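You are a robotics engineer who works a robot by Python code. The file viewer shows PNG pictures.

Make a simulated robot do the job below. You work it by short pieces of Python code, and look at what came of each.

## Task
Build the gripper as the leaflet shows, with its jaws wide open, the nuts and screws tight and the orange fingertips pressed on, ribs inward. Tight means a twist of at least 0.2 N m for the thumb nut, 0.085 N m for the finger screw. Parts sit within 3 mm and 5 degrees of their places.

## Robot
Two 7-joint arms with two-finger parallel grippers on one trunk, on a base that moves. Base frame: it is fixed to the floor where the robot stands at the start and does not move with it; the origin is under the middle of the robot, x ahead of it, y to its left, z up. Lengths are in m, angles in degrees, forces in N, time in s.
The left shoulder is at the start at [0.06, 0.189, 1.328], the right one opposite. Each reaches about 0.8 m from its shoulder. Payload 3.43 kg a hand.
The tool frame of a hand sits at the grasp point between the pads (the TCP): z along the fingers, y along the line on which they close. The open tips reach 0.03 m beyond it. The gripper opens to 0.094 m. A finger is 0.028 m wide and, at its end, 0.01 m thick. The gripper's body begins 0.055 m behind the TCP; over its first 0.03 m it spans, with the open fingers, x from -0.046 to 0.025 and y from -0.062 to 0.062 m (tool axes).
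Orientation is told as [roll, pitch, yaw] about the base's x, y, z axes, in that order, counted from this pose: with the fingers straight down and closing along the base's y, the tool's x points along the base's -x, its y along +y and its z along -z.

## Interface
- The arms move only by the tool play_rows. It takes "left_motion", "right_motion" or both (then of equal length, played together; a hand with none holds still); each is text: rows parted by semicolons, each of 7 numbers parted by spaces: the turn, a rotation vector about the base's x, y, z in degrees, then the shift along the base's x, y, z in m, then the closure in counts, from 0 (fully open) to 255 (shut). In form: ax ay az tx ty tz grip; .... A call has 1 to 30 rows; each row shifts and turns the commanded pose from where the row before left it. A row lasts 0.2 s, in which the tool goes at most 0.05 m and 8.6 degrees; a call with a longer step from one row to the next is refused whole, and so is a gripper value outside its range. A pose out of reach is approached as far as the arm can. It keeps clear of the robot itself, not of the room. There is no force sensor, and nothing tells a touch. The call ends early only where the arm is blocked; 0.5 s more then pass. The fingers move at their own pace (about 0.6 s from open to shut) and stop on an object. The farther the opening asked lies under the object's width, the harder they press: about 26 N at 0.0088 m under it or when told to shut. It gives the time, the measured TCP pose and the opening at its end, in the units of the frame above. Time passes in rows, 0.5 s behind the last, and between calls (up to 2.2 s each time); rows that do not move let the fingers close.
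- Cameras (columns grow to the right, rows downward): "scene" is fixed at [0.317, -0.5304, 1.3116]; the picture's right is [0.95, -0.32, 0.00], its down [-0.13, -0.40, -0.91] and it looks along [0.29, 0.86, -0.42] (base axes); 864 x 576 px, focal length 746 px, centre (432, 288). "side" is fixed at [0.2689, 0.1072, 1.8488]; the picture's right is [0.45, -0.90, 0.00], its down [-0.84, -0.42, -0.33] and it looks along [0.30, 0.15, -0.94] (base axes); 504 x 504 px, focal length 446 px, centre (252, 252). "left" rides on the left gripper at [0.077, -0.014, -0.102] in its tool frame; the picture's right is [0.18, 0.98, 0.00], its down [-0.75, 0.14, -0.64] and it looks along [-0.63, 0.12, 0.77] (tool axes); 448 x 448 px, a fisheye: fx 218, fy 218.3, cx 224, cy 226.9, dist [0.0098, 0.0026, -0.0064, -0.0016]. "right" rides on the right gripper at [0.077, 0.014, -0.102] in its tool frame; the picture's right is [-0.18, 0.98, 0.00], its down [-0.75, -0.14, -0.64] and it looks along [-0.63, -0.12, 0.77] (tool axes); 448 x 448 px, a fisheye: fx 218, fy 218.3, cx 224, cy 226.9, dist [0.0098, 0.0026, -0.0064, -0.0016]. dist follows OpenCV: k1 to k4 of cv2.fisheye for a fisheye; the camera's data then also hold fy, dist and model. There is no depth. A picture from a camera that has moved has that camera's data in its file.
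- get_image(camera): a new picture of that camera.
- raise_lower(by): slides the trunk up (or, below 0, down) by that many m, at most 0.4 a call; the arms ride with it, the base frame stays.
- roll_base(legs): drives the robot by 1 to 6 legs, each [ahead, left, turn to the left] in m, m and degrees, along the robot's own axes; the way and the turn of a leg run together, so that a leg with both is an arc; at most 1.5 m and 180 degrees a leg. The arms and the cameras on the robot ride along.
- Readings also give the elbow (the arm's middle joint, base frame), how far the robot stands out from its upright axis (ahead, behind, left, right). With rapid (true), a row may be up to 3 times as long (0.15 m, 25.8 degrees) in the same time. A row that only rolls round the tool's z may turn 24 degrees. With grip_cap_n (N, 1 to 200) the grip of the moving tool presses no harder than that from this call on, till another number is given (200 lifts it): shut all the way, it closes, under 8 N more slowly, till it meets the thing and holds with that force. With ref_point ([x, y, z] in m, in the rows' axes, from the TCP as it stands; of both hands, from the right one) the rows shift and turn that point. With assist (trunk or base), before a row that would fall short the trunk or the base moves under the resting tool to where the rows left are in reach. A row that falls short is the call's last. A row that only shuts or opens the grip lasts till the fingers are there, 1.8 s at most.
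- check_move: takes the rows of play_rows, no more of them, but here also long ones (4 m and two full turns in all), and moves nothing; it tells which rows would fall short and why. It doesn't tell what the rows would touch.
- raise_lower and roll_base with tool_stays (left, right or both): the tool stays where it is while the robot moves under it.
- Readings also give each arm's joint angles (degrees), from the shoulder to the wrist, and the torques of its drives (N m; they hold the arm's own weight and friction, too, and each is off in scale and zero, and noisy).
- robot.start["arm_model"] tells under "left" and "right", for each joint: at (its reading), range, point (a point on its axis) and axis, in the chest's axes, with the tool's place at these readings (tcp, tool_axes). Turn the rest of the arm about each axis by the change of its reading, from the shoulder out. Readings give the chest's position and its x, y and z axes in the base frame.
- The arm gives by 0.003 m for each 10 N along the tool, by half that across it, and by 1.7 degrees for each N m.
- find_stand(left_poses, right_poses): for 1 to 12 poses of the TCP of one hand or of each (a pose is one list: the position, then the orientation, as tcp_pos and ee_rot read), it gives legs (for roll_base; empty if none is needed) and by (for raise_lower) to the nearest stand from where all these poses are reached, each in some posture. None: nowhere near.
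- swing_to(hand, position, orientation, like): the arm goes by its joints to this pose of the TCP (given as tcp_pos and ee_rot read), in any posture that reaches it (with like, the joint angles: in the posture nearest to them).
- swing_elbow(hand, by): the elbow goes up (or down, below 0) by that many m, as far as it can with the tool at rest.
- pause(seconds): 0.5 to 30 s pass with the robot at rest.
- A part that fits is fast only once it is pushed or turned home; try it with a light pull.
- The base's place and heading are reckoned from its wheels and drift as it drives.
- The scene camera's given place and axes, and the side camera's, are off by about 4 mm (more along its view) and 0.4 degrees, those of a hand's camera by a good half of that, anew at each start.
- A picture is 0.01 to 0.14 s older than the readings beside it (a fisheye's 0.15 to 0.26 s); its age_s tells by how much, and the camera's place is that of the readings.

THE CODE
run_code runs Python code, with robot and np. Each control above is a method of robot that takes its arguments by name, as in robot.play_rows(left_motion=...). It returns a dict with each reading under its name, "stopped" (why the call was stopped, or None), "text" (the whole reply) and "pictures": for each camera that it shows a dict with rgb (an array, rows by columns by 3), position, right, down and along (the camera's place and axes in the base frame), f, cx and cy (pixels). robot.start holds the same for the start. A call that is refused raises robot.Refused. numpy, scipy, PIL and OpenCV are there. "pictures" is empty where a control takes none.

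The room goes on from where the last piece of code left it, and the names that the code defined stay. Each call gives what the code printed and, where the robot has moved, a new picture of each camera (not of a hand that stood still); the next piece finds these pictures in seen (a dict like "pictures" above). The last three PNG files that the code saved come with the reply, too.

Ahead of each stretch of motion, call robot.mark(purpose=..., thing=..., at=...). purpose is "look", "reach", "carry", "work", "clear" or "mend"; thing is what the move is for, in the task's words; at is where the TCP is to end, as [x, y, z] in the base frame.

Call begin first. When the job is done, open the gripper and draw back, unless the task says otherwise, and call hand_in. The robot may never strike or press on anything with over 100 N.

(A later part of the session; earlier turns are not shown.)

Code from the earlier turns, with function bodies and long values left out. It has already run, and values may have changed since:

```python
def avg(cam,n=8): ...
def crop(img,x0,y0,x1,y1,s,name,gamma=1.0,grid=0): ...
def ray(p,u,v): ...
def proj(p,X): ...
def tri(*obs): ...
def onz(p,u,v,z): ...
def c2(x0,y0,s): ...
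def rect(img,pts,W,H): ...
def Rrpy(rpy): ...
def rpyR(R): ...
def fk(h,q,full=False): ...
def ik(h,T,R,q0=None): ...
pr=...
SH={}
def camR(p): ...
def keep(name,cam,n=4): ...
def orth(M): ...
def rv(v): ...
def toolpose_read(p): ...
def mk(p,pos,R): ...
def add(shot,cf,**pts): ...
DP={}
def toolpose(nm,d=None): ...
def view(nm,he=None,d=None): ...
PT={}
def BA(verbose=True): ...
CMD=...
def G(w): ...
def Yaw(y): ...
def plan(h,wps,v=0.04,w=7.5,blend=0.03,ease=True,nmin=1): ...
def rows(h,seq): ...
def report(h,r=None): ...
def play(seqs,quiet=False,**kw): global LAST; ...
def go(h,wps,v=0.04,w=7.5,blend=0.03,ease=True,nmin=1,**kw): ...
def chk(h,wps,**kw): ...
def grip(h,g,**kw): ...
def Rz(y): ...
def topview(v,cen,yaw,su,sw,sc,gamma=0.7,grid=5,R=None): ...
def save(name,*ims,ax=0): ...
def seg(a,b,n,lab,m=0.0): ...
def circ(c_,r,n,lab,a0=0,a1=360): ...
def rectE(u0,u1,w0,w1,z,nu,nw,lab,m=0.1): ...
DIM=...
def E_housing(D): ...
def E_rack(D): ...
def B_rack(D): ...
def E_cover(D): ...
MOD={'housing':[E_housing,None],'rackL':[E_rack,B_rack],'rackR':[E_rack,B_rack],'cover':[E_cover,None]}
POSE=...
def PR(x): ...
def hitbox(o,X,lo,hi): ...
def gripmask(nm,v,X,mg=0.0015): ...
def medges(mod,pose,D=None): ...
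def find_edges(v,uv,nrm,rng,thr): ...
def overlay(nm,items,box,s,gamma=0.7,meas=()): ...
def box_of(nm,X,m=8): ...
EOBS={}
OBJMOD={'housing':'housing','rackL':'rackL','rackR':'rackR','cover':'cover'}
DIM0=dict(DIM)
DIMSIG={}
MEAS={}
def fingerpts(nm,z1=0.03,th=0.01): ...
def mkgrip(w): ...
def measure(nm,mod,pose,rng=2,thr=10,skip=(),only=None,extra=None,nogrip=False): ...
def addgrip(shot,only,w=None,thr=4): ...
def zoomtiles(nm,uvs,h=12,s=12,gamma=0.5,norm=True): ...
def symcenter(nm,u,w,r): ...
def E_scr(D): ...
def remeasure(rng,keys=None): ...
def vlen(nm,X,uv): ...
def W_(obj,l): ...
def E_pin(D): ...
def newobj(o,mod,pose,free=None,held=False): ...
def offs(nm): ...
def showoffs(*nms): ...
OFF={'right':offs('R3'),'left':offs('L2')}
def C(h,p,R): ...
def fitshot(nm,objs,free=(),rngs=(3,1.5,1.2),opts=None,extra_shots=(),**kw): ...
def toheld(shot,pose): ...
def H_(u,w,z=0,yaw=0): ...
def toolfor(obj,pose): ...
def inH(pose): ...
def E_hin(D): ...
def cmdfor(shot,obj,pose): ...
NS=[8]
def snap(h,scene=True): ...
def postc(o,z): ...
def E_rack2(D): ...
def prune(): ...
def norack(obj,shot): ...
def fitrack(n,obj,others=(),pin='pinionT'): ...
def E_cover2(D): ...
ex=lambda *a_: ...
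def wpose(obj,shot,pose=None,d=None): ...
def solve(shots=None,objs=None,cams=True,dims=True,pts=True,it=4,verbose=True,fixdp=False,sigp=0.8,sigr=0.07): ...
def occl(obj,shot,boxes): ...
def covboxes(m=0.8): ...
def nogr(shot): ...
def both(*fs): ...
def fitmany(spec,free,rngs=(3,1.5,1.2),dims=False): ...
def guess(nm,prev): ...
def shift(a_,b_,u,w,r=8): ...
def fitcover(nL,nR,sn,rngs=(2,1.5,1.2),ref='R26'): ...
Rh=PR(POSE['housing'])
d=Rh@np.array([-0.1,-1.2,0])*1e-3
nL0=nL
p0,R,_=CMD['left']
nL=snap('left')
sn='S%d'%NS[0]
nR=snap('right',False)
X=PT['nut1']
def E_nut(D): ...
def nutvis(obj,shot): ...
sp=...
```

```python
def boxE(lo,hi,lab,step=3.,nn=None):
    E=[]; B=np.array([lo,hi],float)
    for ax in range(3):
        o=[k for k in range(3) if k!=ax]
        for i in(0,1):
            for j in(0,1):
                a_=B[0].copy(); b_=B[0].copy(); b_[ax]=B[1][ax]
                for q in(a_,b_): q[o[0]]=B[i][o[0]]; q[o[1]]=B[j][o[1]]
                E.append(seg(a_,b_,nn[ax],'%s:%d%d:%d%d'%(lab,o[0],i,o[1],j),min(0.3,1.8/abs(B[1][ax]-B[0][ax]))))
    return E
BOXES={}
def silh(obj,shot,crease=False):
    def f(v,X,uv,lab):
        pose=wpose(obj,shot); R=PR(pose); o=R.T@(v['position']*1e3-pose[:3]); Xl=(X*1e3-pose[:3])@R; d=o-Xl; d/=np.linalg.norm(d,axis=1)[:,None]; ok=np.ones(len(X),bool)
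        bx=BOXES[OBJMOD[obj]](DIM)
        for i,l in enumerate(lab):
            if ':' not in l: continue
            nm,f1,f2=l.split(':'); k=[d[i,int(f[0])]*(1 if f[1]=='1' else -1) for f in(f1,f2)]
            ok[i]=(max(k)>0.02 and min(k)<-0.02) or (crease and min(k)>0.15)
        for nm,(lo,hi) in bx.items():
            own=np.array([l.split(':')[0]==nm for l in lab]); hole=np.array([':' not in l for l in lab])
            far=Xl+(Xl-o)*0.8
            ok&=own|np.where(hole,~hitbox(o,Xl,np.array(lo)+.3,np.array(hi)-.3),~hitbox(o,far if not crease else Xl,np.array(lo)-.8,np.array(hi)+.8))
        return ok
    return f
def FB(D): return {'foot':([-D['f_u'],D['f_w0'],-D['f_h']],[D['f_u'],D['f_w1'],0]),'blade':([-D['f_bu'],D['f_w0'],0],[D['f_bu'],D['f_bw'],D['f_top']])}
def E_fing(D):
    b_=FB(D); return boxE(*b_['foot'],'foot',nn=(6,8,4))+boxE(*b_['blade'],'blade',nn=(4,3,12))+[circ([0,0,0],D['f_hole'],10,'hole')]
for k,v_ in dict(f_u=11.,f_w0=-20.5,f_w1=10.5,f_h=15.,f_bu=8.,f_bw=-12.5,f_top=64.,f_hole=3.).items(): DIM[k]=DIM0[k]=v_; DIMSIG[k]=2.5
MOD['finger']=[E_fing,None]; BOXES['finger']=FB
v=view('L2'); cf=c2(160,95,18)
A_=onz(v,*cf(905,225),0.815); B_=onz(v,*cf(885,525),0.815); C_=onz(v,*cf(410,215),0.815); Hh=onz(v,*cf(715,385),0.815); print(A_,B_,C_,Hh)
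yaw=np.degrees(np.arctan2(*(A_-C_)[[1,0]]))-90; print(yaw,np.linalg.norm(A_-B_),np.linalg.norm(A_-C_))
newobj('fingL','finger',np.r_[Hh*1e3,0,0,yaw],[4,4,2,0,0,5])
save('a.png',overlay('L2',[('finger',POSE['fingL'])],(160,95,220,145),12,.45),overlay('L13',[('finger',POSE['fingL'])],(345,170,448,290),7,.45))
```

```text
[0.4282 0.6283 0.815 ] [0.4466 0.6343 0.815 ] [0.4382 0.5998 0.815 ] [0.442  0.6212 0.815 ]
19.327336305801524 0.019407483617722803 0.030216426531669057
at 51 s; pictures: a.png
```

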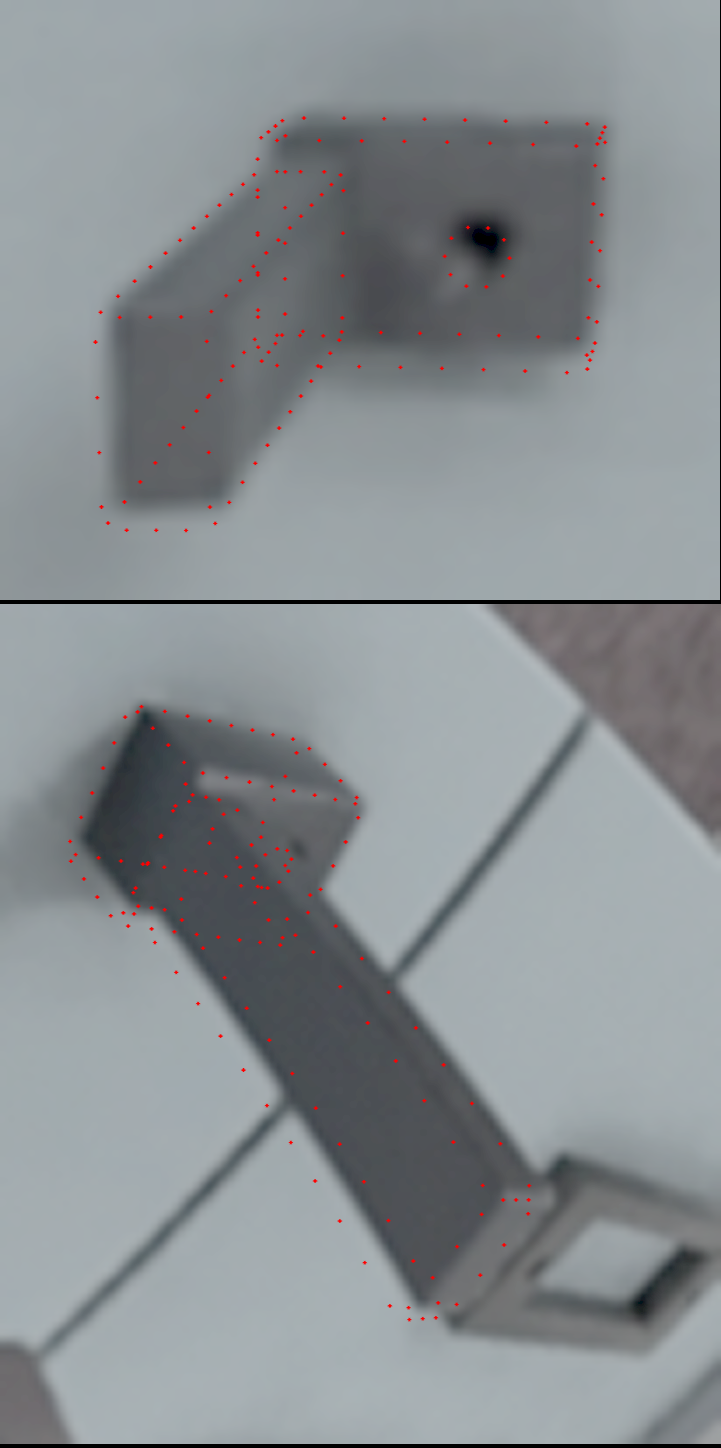

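```python
DIM.update(f_u=10.,f_bu=7.,f_w0=-19.7,f_w1=10.3); DIM0.update({k:DIM[k] for k in('f_u','f_bu','f_w0','f_w1')})
POSE['fingL'][:2]+=Rz(19.3)[:2,:2]@[-0.9,0.3]
d_=pr['finger top']; ft=tri((view('S0'),*d_[0]),(view('D0'),*d_[1]))[0]; fh=PT['finger hole']; print(ft,fh)
newobj('fingR','finger',np.r_[fh*1e3,0,0,np.degrees(np.arctan2(*(fh-ft)[[1,0]]))-90],[4,4,2,0,0,8]); print(POSE['fingR'])
sp={(s,'fingL'):dict(extra=silh('fingL',s),skip=('hole',)) for s in('L1','L2','L13','R1','R2','S0','D0')}
sp.update({(s,'fingR'):dict(extra=silh('fingR',s),skip=('hole',)) for s in('S0','D0','L29')})
EOBS.update(sp); fd=['f_u','f_w0','f_w1','f_h','f_bu','f_bw','f_top']; DIMSIG['f_w1']=0.1
for rg in(2.5,1.5,1.2): remeasure(rg,list(sp)); solve(shots=sorted({k[0] for k in sp}),objs=['fingL','fingR'],cams=False,dims=fd,pts=False,verbose=False,fixdp=True)
print(POSE['fingL'],POSE['fingR'],{k:round(float(DIM[k]),2) for k in fd})
ims=[overlay(s,[(('finger'),POSE[o])],box_of(s,medges('finger',POSE[o])[1],6),sc,.45,meas=[MEAS[(s,o)]]) for s,o,sc in(('L2','fingL',10),('L13','fingL',6),('S0','fingL',10))]
save('a.png',*ims,ax=1)
ims=[overlay(s,[(('finger'),POSE[o])],box_of(s,medges('finger',POSE[o])[1],6),sc,.45,meas=[MEAS[(s,o)]]) for s,o,sc in(('S0','fingR',10),('D0','fingR',14),('L29','fingR',10))]
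save('b.png',*ims,ax=1)
for k in sp: EOBS.pop(k)
```

```text
[0.8876 0.1388 0.8778] [0.8911 0.1547 0.814 ]
[891.0689 154.6584 813.9832   0.       0.     -12.2678]
[440.966  621.3943 815.3112   0.       0.      18.5885] [891.7994 154.0333 813.5116   0.       0.     -11.4636] {'f_u': 10.18, 'f_w0': -19.83, 'f_w1': 10.3, 'f_h': 15.15, 'f_bu': 7.6, 'f_bw': -11.79, 'f_top': 64.34}
at 51 s; pictures: a.png, b.png
```

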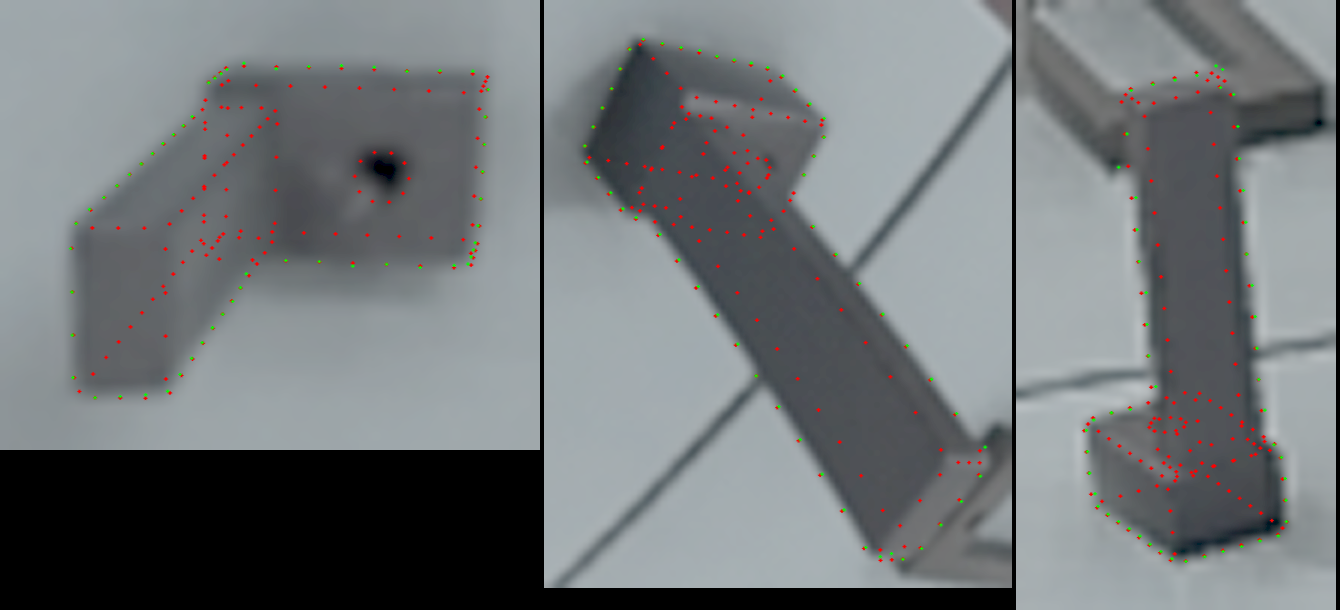

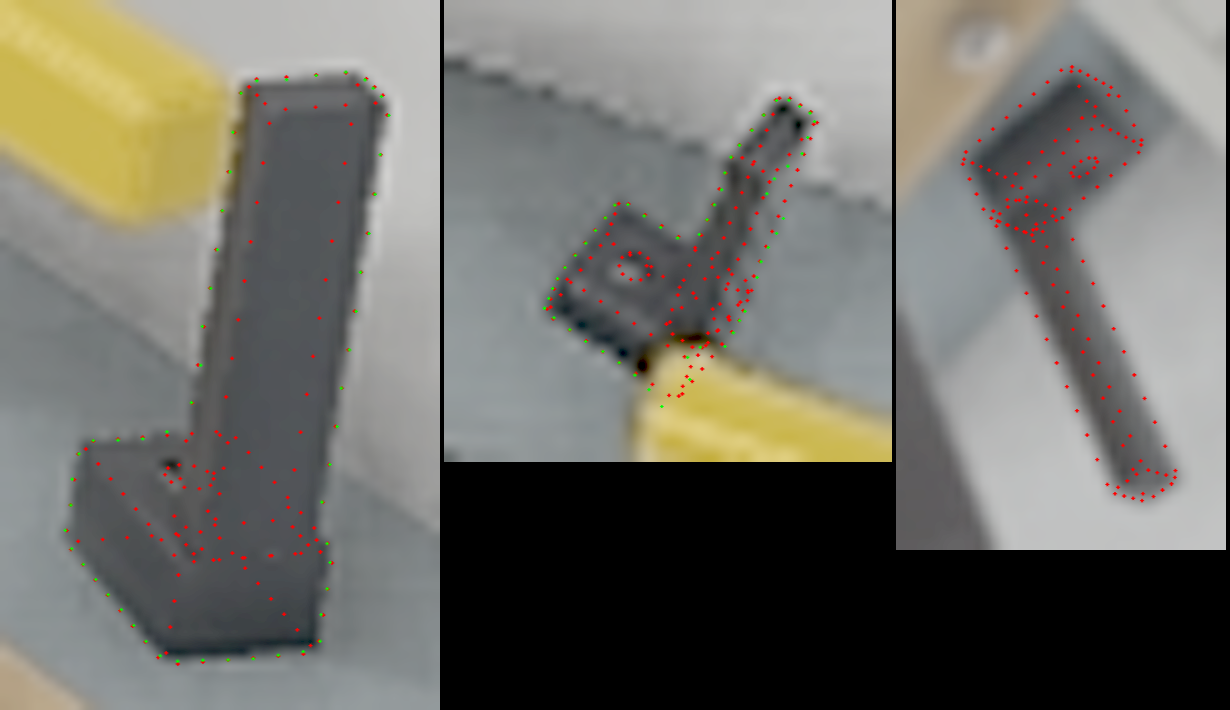

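```python
OFF['left']=(np.array([0.0003,-0.0014,-0.0005]),np.eye(3)); OFF['right']=(np.array([-0.0005,-0.001,0.0002]),np.eye(3))
bc=(DIM['f_w0']+DIM['f_bw'])/2
X=W_('fingL',[0,bc,0]); X[2]=0.882
pL,RL=C('left',X,Yaw(POSE['fingL'][5])); p0=CMD['left'][0]
wL=[(p0+[0,0,0.05],),([0.50,0.50,0.965],Yaw(-10),G(0.05)),(pL+[0,0,0.06],RL,G(0.028)),(pL,RL)]
pR,RR=C('right',[POSE['nut2'][0]*1e-3,POSE['nut2'][1]*1e-3,0.8335],Yaw(0))
wR=[([0.72,-0.015,0.925],None,G(0.042)),(pR+[0,0,0.055],RR),(pR,RR)]
chk('left',wL,v=0.035); chk('right',wR,v=0.025)
robot.mark(purpose='reach',thing='thumb nut',at=pR.tolist())
sR=plan('right',wR,v=0.022); sR=[(a_,b_,G(0.042)) for a_,b_,_ in sR]
play({'left':plan('left',wL,v=0.035),'right':sR})
nR=snap('right'); sn='S%d'%NS[0]; nL=snap('left',False)
fitshot(nR,['nut2'],[],opts={'nut2':dict(extra=nutvis('nut2',nR))})
print(toheld(nR,POSE['nut2']))
save('a.png',overlay(nR,[('nut',POSE['nut2'])],(170,160,280,235),10,meas=[MEAS[(nR,'nut2')]]))
save('b.png',overlay(sn,[fingerpts(nR),('nut',POSE['nut2'])],(680,400,770,500),9))
```

```text
20 every row is in reach
15 every row is in reach
left t 55.3 cmd [0.4457 0.6078 0.8825] [-0.    0.   18.59] | read-cmd mm [ 0.1 -1.   0.6] fk-cmd [-1.8 -2.5  1.7] rot [ 0.   -0.    0.41] open 0.0286 
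   q [22.0, 20.7, 53.5, 105.6, 8.0, 0.2, -23.3] tq [-0.61, -8.91, -6.91, -0.56, -0.13, -0.05, -0.13] chest [0.2172, 0.2664, 1.2006] stopped None
right t 55.3 cmd [ 0.8078 -0.0173  0.8333] [-0.  0.  0.] | read-cmd mm [ 0.2 -1.5  0.2] fk-cmd [-0.8 -3.1  1.9] rot [ 0.2 -0.1 -0.1] open 0.0427 
   q [25.4, 71.5, 12.5, 58.2, 0.4, 37.7, -13.3] tq [0.83, -16.52, -8.06, -4.96, -0.04, -0.07, -0.06] chest [0.2172, 0.2664, 1.2006] stopped None
DP {'R39': [0.01, 0.27, -1.04, 0.0, 0.0, -0.0]}
{('R39', 'nut2'): (34, 0.41)}
R39 seen-cmd mm [ 0.26 -1.51 -0.58] [ 0.24 -0.08 -0.13]
[ -0.7922   0.4159 -20.4362  -0.2348   0.0838   0.1254]
at 55 s; pictures: scene, right, left, side, a.png, b.png
```

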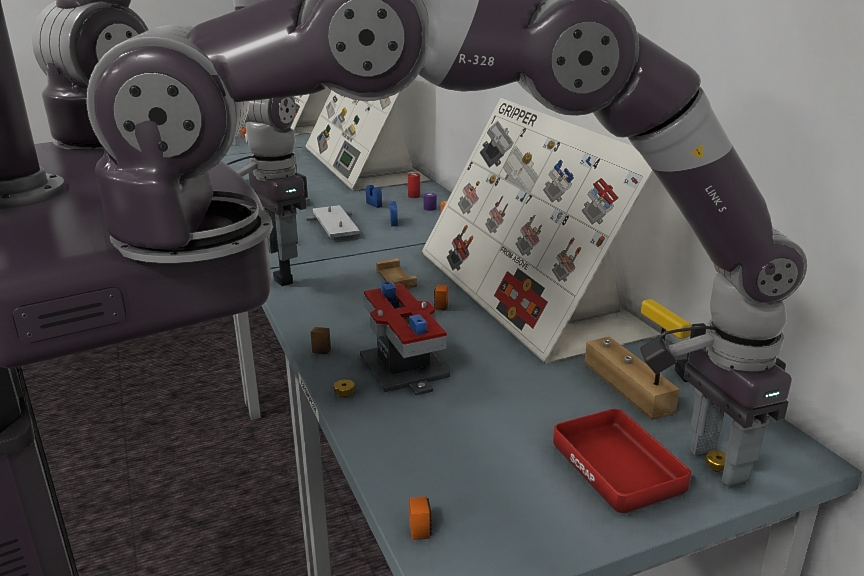

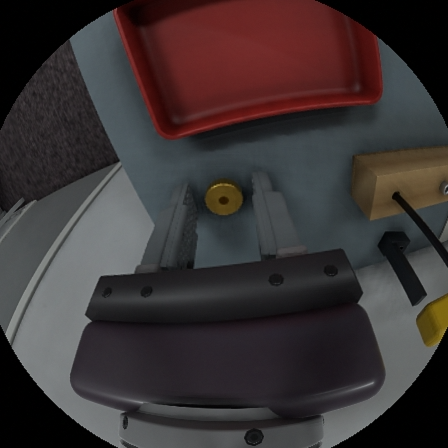

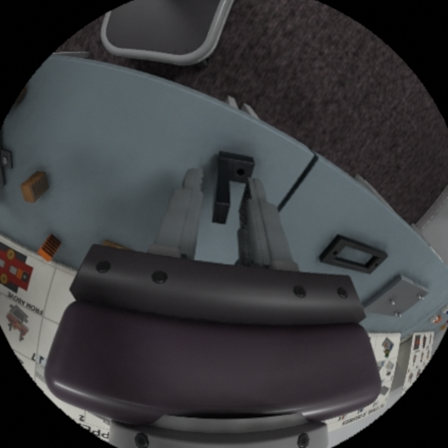

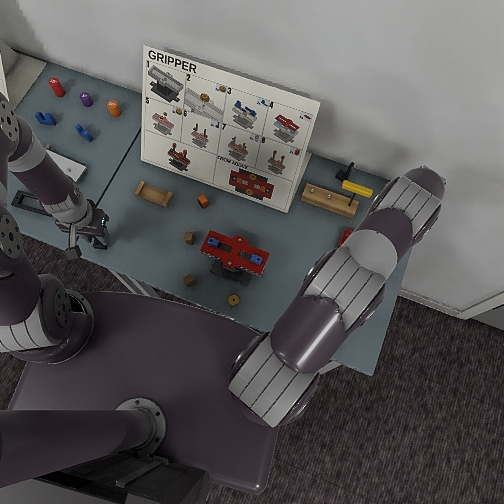

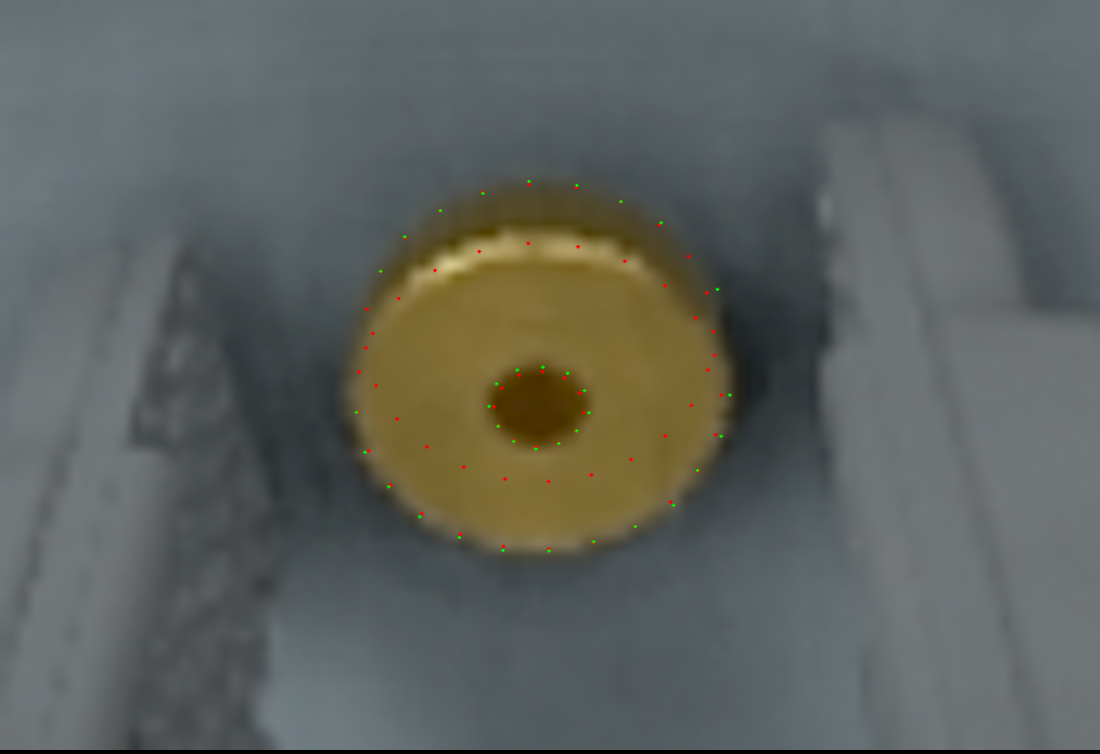

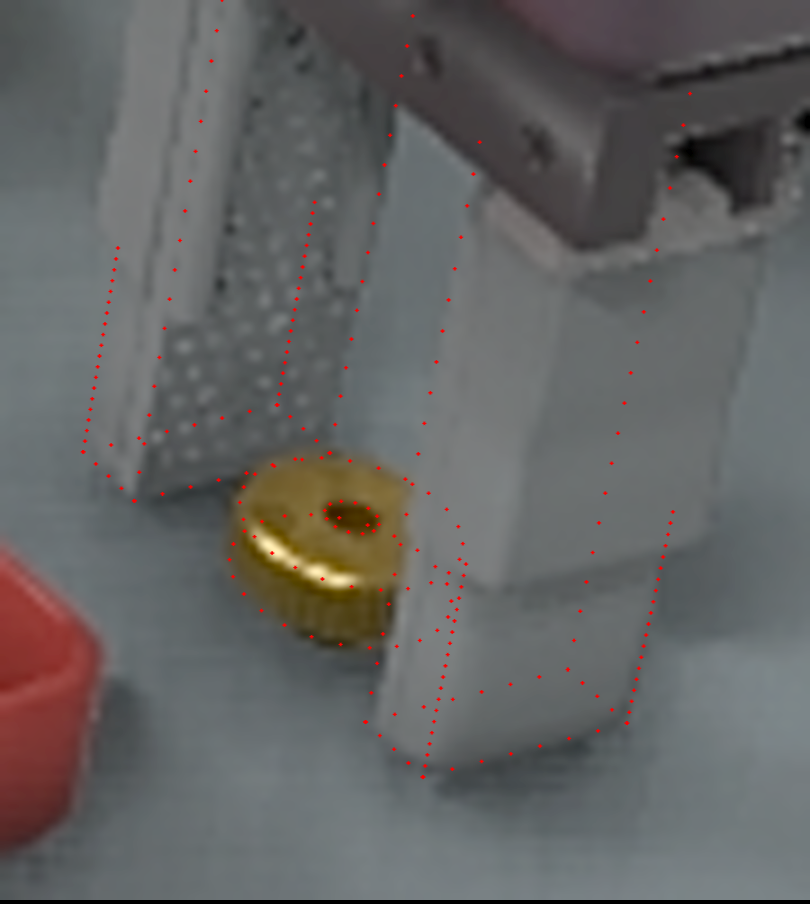

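```python
k1=addgrip(sn,('toutR','boutR','tinL','finL','finR'))
EOBS[(sn,'nut2')]=dict(extra=both(nutvis('nut2',sn),nogr(nR))); EOBS[('S0','nut2')]=dict(extra=nutvis('nut2','S0'))
fitmany({k:EOBS[k] for k in(k1,(sn,'nut2'),('S0','nut2'),(nR,'nut2'))},['nut2'],(1.5,1.2),dims=['n_r','n_h','n_hole'])
hp=toheld(nR,POSE['nut2']); print(hp); showoffs(nR)
```

```text
DP {'R39': [-0.02, -0.29, -0.79, -0.01, 0.0, -0.0]}
nut2 [807.11 -18.71 812.6    0.     0.     0.  ] sd [0.45 0.45 0.46]
{'n_hole': 3.15, 'n_r': 12.55, 'n_h': 9.42}
{('S0', 'housing'): (192, 0.13), ('S0', 'rackL'): (72, 0.16), ('S0', 'cover'): (144, 0.31), ('S0', 'rackR'): (79, 0.28), ('S0', 'pinion'): (16, 0.21), ('R39', 'nut2'): (34, 0.29), ('S39', 'grip42.7'): (34, 0.52), ('S39', 'nut2'): (26, 0.37), ('S0', 'nut2'): (36, 0.38)}
[ -1.0021   0.5237 -20.3772  -0.2194   0.0836   0.1264]
R39 seen-cmd mm [ 0.23 -2.06 -0.32] [ 0.22 -0.08 -0.13]
at 55 s; pictures: none, as the robot has not moved
```

```python
p0,R,_=CMD['right']; p1=p0+np.array([-0.001,0.0003,0])
play({'right':[(p1,R,G(0.036)),(p1,R,255)]})
nR0=nR; nR=snap('right',False)
SH[nR]['tp']=(toolpose(nR0)[0]+(p1-p0),toolpose(nR0)[1]); SH[nR]['sig']=0.5
newobj('nut2b','nut',POSE['nut2'],[2,2,0.05,0,0,0])
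fitshot(nR,['nut2b'],['nut2b'],opts={'nut2b':dict(extra=nutvis('nut2b',nR))})
newobj('nutH','nut',toheld(nR,POSE['nut2b'])*[1,1,1,0,0,0],[2,2,0.2,0,0,0],held=True); print(POSE['nutH'])
EOBS[(sn,'coverS')]=dict(extra=occl('rackRV',sn,[([-8,-18,-14],[8,8,1])])); remeasure(1.2,[(sn,'coverS')])
solve(shots=[sn,'S37','R38'],objs=['coverS'],cams=False,dims=False,pts=False); print(inH(POSE['coverS']))
OFF['right']=(np.array([-0.0003,-0.0009,0.0006]),np.eye(3))
YS=198.
def nutpose(u,z,yaw,w=0): x=H_(u,w,z); x[5]=yaw; return x
p,R=C('right',*toolfor('nutH',nutpose(30,27.5,YS))); p0=CMD['right'][0]
wR=[(p0+[-0.005,0,0.07],Yaw(5)),([0.70,0.02,0.95],Yaw(60)),([0.62,0.19,0.96],Yaw(135)),(p+[0,0,0.025],Yaw(YS-12)),(p,R)]
chk('right',wR,v=0.04,w=8.2)
```

```text
right t 56.3 cmd [ 0.8068 -0.017   0.8333] [-0.  0.  0.] | read-cmd mm [ 0.4 -0.9 -0.5] fk-cmd [-0.7 -3.3  2.3] rot [ 0.1  0.2 -0.1] open 0.0236 
   q [25.4, 71.2, 12.7, 58.5, 0.3, 37.5, -13.2] tq [1.03, -16.55, -8.1, -4.87, -0.03, -0.11, -0.08] chest [0.2172, 0.2664, 1.2006] stopped None
DP {'R41': [-0.01, 0.01, 0.02, 0.0, 0.0, 0.0]}
nut2b [807.29 -19.05 812.6    0.     0.     0.  ] sd [0.46 0.42 0.05]
{('R41', 'nut2b'): (24, 0.19)}
R41 seen-cmd mm [ 0.23 -2.05 -0.3 ] [ 0.22 -0.08 -0.13]
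[  0.188   -0.129  -20.3959  -0.       0.       0.    ]
DP {'R38': [0.01, -0.0, 0.0, 0.0, -0.0, -0.0]}
coverS [553.25 292.19 881.81   0.     0.     3.63] sd [0.07 0.17 0.12 0.07]
{('R38', 'coverS'): (109, 0.38), ('S37', 'coverS'): (151, 0.31), ('S39', 'grip42.7'): (34, 0.49), ('S39', 'nut2'): (26, 0.37), ('S39', 'coverS'): (166, 0.31)}
[ 0.2418 -0.5939  5.0473  0.      0.     -0.6442]
28 every row is in reach
at 56 s; pictures: scene, right, side
```

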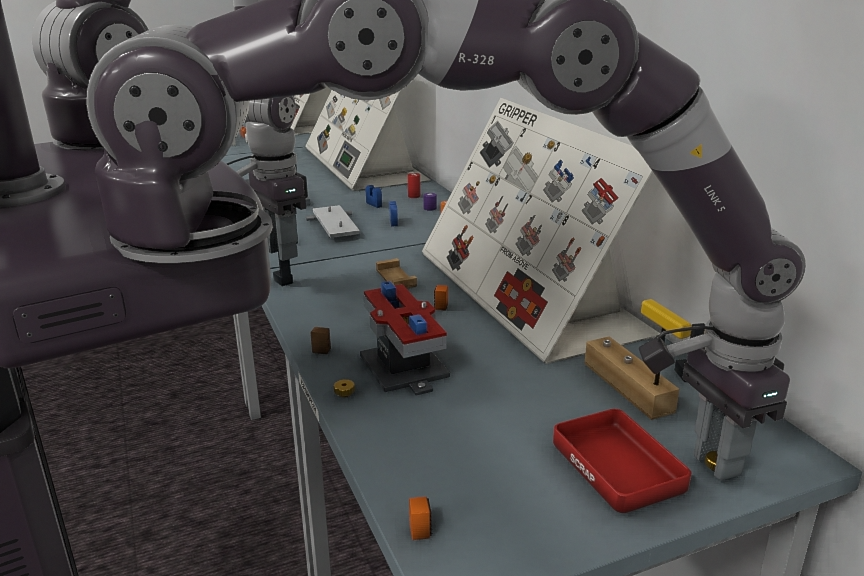

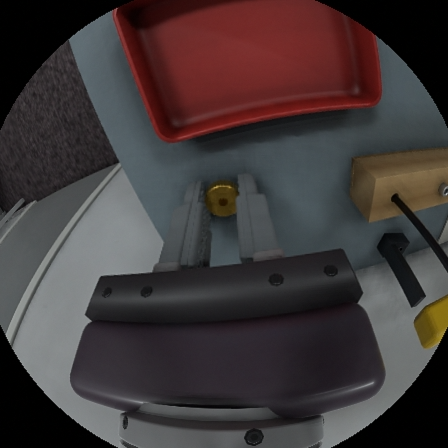

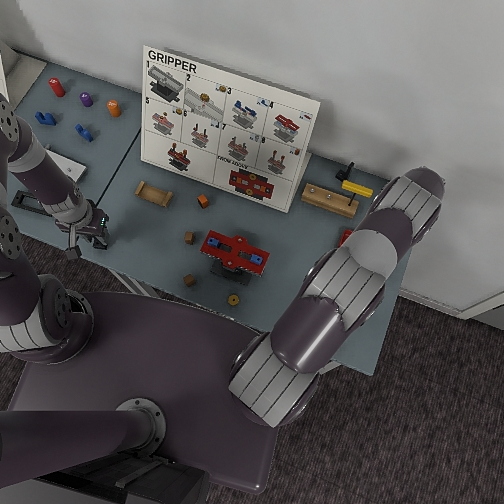

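```python
robot.mark(purpose='carry',thing='thumb nut',at=(p-[0,0,0.005]).tolist())
go('right',wR,v=0.04,w=8.2)
nR=snap('right'); sn='S%d'%NS[0]
def postbox(shot): return both(*[occl(o,shot,[([-8.5,-18.5,-14],[8.5,8.5,1])]) for o in('rackRV','rackLV')])
def nutbox(obj,shot): return occl(obj,shot,[([-13.5,-13.5,-13],[13.5,13.5,1])])
def fitnut(nR,obj='nutH',others=(),rngs=(3,1.5,1.2)):
    SH[nR]['sig']=1.5
    fitmany({(nR,'coverS'):dict(extra=both(postbox(nR),nutbox(obj,nR),*[nutbox(o,nR) for o in others]),skip=('hole',)),(nR,obj):dict(extra=nutvis(obj,nR))},[obj],rngs)
    print('nut in housing',inH(wpose(obj,nR))); showoffs(nR)
fitnut(nR)
studs=lambda:np.concatenate([circ([s*30,0,z],2.5,12,'')[1] for s in(-1,1) for z in(5,11)])@PR(POSE['housing']).T*1e-3+POSE['housing'][:3]*1e-3
save('a.png',overlay(nR,[('nut',wpose('nutH',nR)),('cover',POSE['coverS']),studs()],(100,130,350,270),5))
save('b.png',overlay(sn,[('nut',wpose('nutH',nR)),fingerpts(nR),studs()],(360,250,460,350),10))
```

```text
right t 62.9 cmd [0.5834 0.2958 0.9241] [   0.   -0. -162.] | read-cmd mm [-0.8 -0.4  0.7] fk-cmd [-0.9 -2.4  0.9] rot [-0.13  0.06  0.  ] open 0.0236 
   q [-24.4, 29.3, 32.0, 104.4, -0.2, 14.3, -161.0] tq [1.0, -11.44, -6.05, -2.87, -0.11, -0.11, -0.03] chest [0.2171, 0.2674, 1.1989] stopped None
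DP {'R42': [-0.36, 0.76, -0.4, -0.01, 0.02, -0.08]}
nutH [  0.08  -0.17 -20.4   -0.     0.     0.  ] sd [0.16 0.13 0.2 ]
{('R42', 'coverS'): (50, 0.18), ('R42', 'nutH'): (23, 0.19)}
nut in housing [  29.4291    0.2212   27.0344    0.0711   -0.076  -166.4548]
R42 seen-cmd mm [-0.96 -0.77  0.14] [-0.09  0.05 -0.18]
at 63 s; pictures: scene, right, side, a.png, b.png
```

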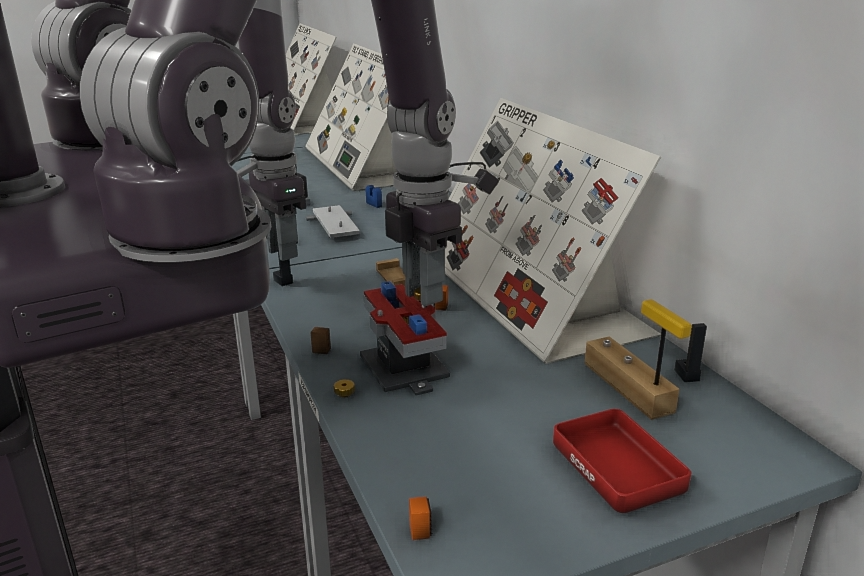

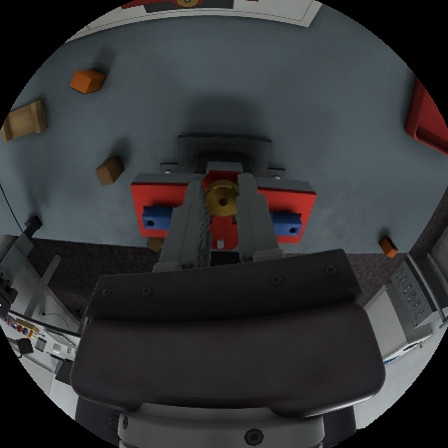

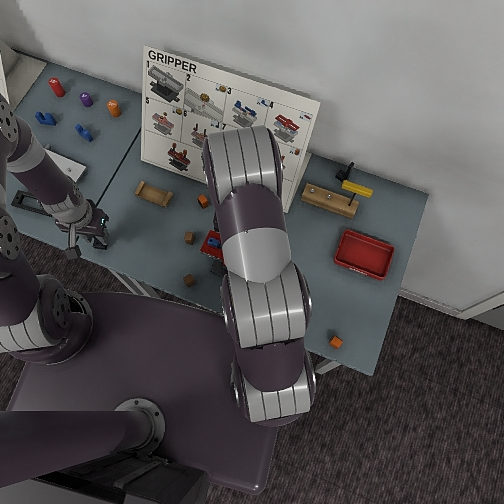

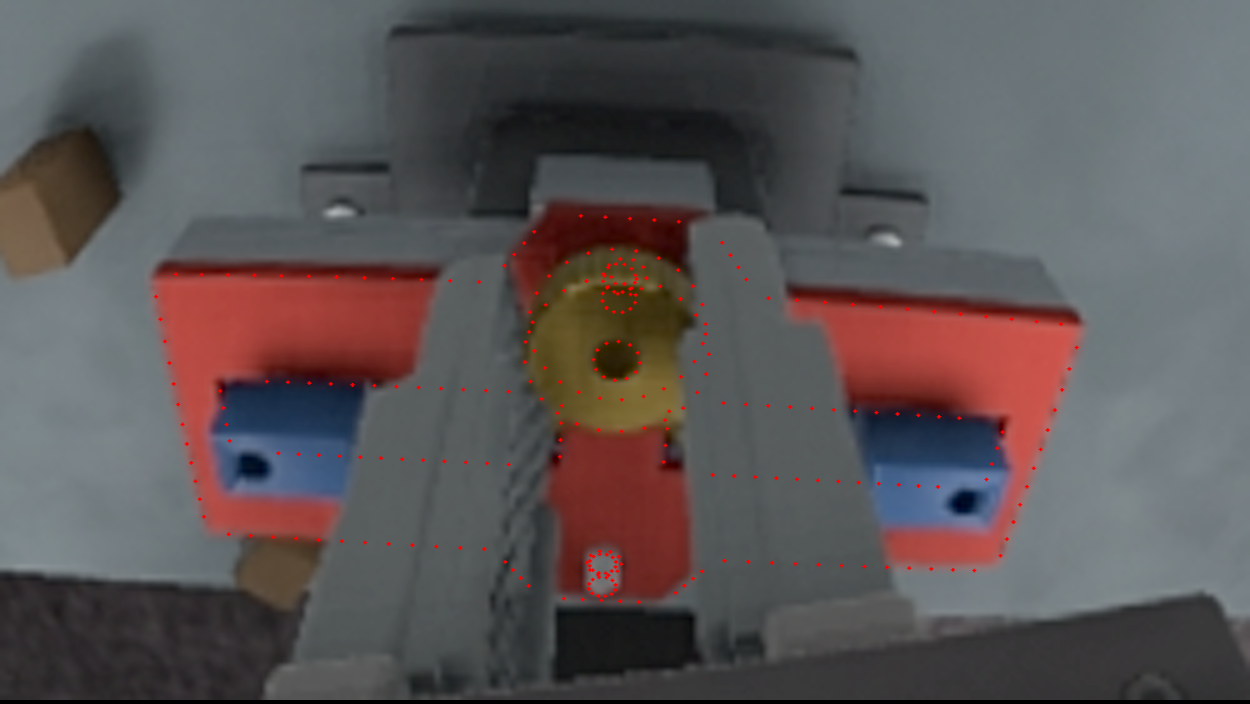

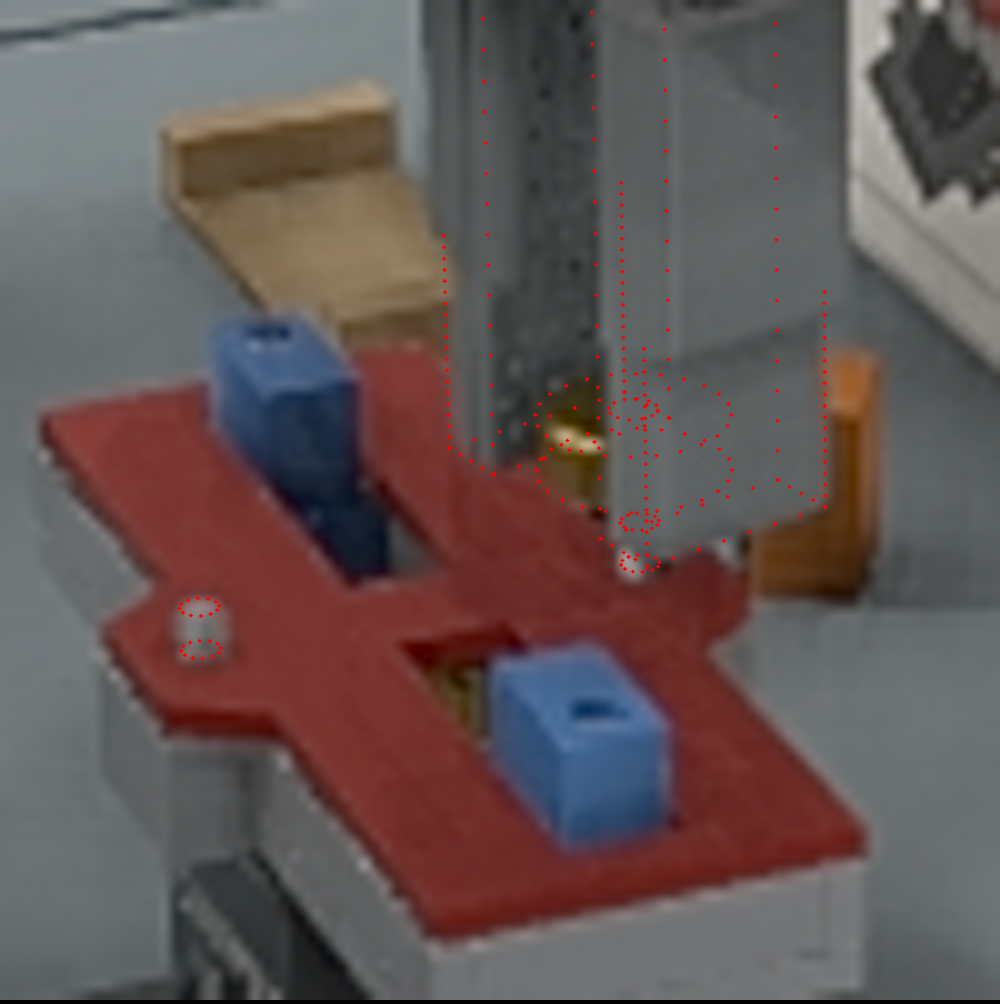

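```python
p1,_=cmdfor(nR,'nutH',nutpose(30.05,24.8,YS)); p2,_=cmdfor(nR,'nutH',nutpose(30.05,21.5,YS)); R=CMD['right'][1]; p0=CMD['right'][0]
play({'right':[((p0+p1)/2,R,255),(p1,R,255)]+[(p1+(p2-p1)*k,R,255) for k in(0.33,0.66,1)]})
nR0=nR; nR=snap('right'); guess(nR,nR0); fitnut(nR)
save('a.png',overlay(nR,[('nut',wpose('nutH',nR)),('cover',POSE['coverS']),studs()],(150,140,300,260),7))
```

```text
right t 64.2 cmd [0.584  0.2956 0.9185] [   0.   -0. -162.] | read-cmd mm [0.4 0.7 3. ] fk-cmd [-2.1 -2.6  2.9] rot [-0.03  0.1  -0.  ] open 0.0236 
   q [-24.3, 30.1, 32.2, 103.8, 0.0, 14.0, -161.4] tq [1.43, -9.41, -5.52, -3.06, -0.2, -0.18, -0.05] chest [0.2156, 0.267, 1.1997] stopped None
DP {'R43': [-0.16, 0.18, -0.66, -0.04, 0.0, -0.11]}
nutH [  0.04  -0.15 -20.4   -0.     0.     0.  ] sd [0.16 0.13 0.2 ]
{('R43', 'coverS'): (42, 0.18), ('R43', 'nutH'): (25, 0.2)}
nut in housing [  30.0423   -0.3562   23.047     0.0737   -0.1198 -166.4351]
R43 seen-cmd mm [-0.96 -1.08  1.68] [-0.11  0.09 -0.16]
at 64 s; pictures: scene, right, side, a.png
```

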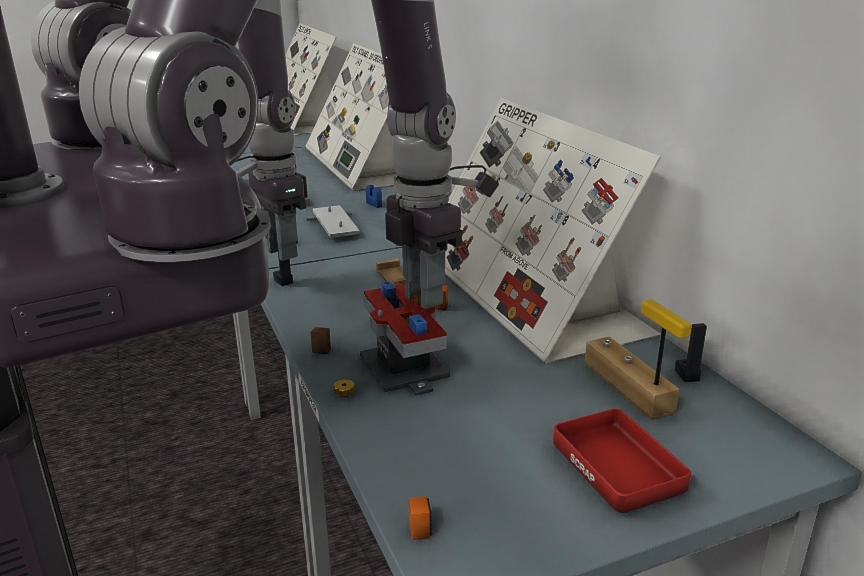

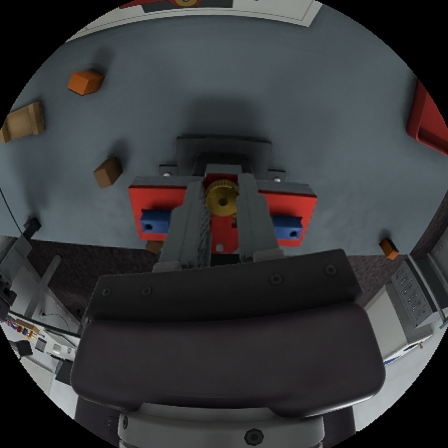

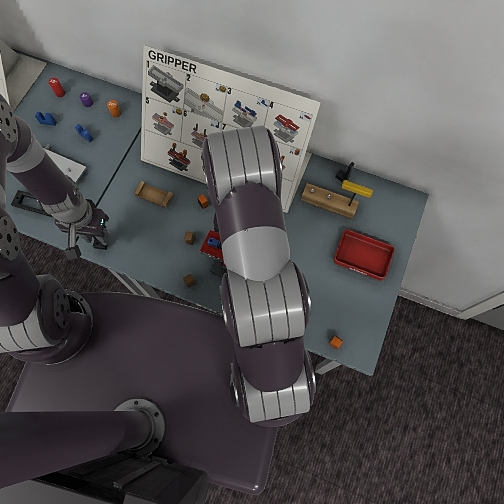

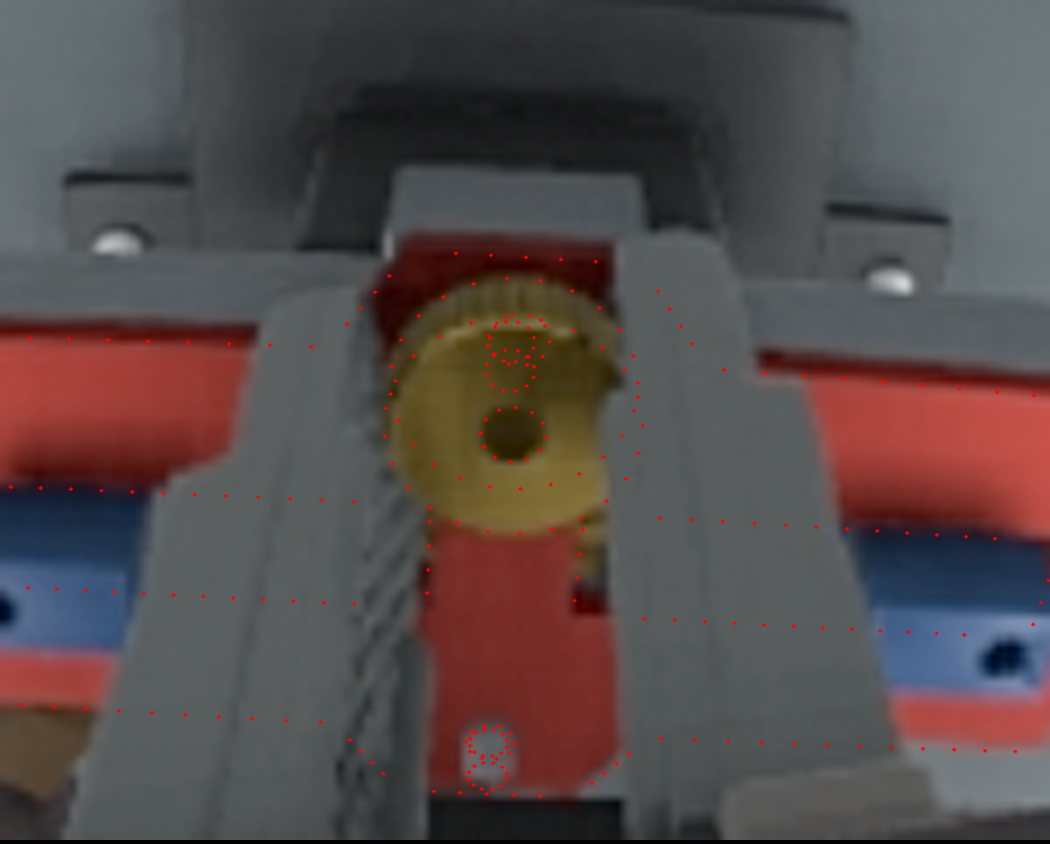

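```python
def rollseq(h,ang,dz=0.,g=None,step=23.5,ease=True,start=None):
    p,R,g0=start or CMD[h]; g=g0 if g is None else g
    N=int(np.ceil(abs(ang)/step))
    while True:
        wt=np.ones(N)
        if ease and N>=4: wt[0]=0.6; wt[-1]=0.5
        if abs(ang)*wt.max()/wt.sum()<=step: break
        N+=1
    f=np.cumsum(wt)/wt.sum(); ax=-R[:,2]
    return [(p+ax*dz*k,rv(ax*np.radians(ang*k))@R,g) for k in f]
s=rollseq('right',-324,-0.0009)
print(robot.check_move(right_motion=rows('right',s)[0])['text'])
robot.mark(purpose='work',thing='thumb nut',at=s[-1][0].tolist())
try: play({'right':s})
except robot.Refused as e: print('refused',e)
nR0=nR; nR=snap('right'); guess(nR,nR0); fitnut(nR)
save('a.png',overlay(nR,[('nut',wpose('nutH',nR)),('cover',POSE['coverS']),studs()],(130,60,340,280),5))
```

```text
every row is in reach
right t 67.5 cmd [0.584  0.2956 0.9176] [  -0.   -0. -126.] | read-cmd mm [-0.6 -0.8  2.5] fk-cmd [-1.9 -2.8  2.6] rot [ 0.08 -0.06  0.1 ] open 0.0236 
   q [-24.2, 30.6, 31.6, 104.3, 0.1, 13.5, 162.3] tq [1.93, -9.6, -4.91, -2.59, -0.03, -0.11, 0.02] chest [0.2157, 0.2675, 1.1996] stopped None
DP {'R44': [-0.37, -0.49, 0.64, 0.06, -0.01, 0.11]}
nutH [  0.08  -0.16 -20.4   -0.     0.     0.  ] sd [0.16 0.12 0.2 ]
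{('R44', 'coverS'): (57, 0.54), ('R44', 'nutH'): (26, 0.19)}
nut in housing [  29.4757   -1.5616   23.4571   -0.0342    0.0459 -130.0904]
R44 seen-cmd mm [-1.37 -2.28  2.99] [0.06 0.   0.18]
at 68 s; pictures: scene, right, side, a.png
```

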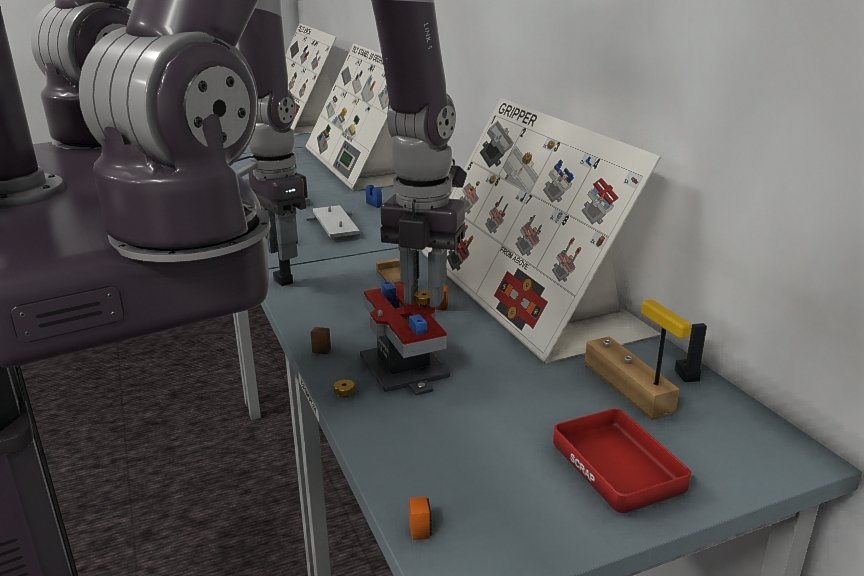

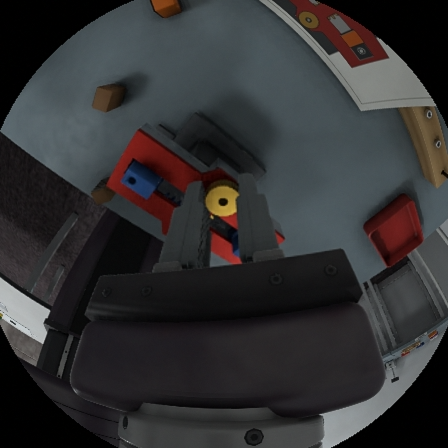

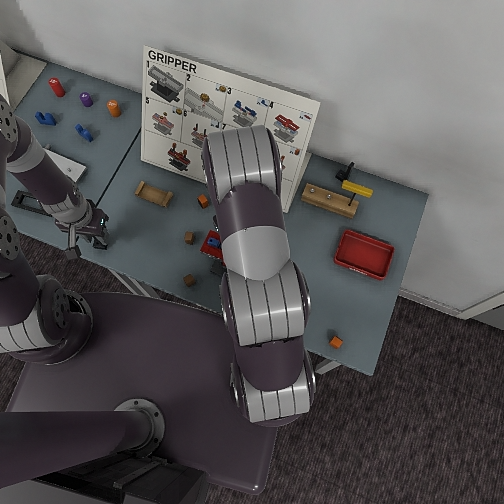

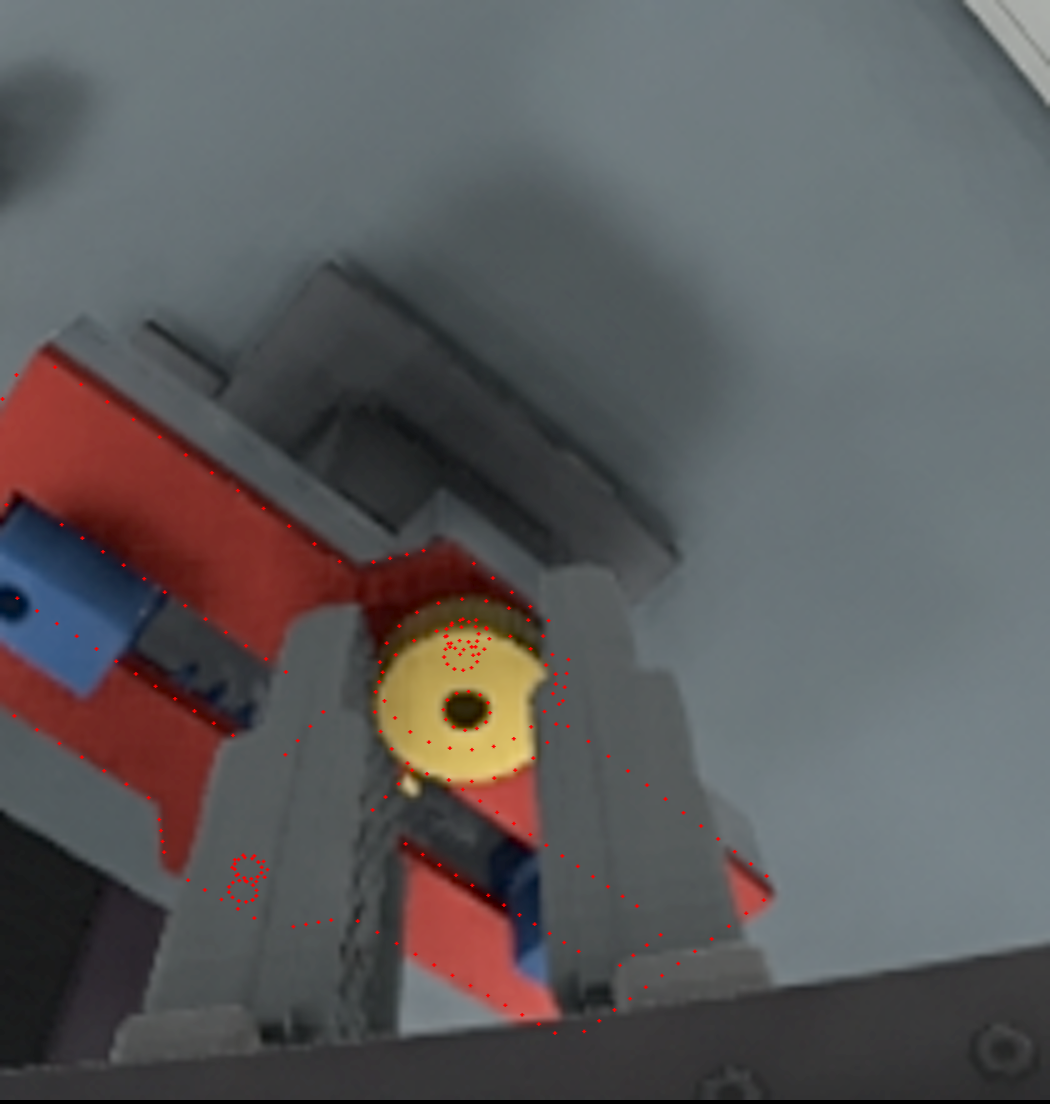

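```python
sn='S%d'%NS[0]
save('a.png',overlay(sn,[('nut',nutpose(30,23.05,0))],(400,275,450,325),20))
def SB(D): return {'plate':([-D['p_u'],-D['p_w'],-76.7],[D['p_u'],D['p_w'],-76.7+D['p_h']]),'body':([-D['W'],-D['L'],-D['h_b']],[D['W'],D['L'],0]),
   'boss':([-D['bw'],-D['bl'],-D['h_bo']],[D['bw'],D['bl'],0]),'ped':([-D['d_u'],-D['d_w'],-70],[D['d_u'],D['d_w'],-D['h_b']]),'tab':([-D['t_u'],-D['t_w'],-76.7],[D['t_u'],D['t_w'],-76.7+D['t_h']])}
def E_stand(D):
    b_=SB(D); return boxE(*b_['plate'],'plate',nn=(14,14,1))+boxE(*b_['body'],'body',nn=(10,24,3))+boxE(*b_['boss'],'boss',nn=(14,5,3))+boxE(*b_['tab'],'tab',nn=(5,24,1))
for k,v_ in dict(p_u=47.,p_w=50.,p_h=6.,h_b=17.,h_bo=17.,d_u=26.,d_w=28.,t_u=12.,t_w=72.,t_h=3.).items(): DIM[k]=DIM0[k]=v_; DIMSIG[k]=4
MOD['stand']=[E_stand,None]; BOXES['stand']=SB
newobj('stand','stand',POSE['housing'],[0]*6); POSE['stand']=POSE['housing']
save('b.png',overlay('S0',[('stand',POSE['housing'])],(350,280,460,400),10))
save('c.png',overlay('R43',[('stand',POSE['housing'])],(120,125,330,200),6),overlay('R6',[('stand',POSE['housing'])],(290,80,448,230),6))
```

```text
at 68 s; pictures: a.png, b.png, c.png
```

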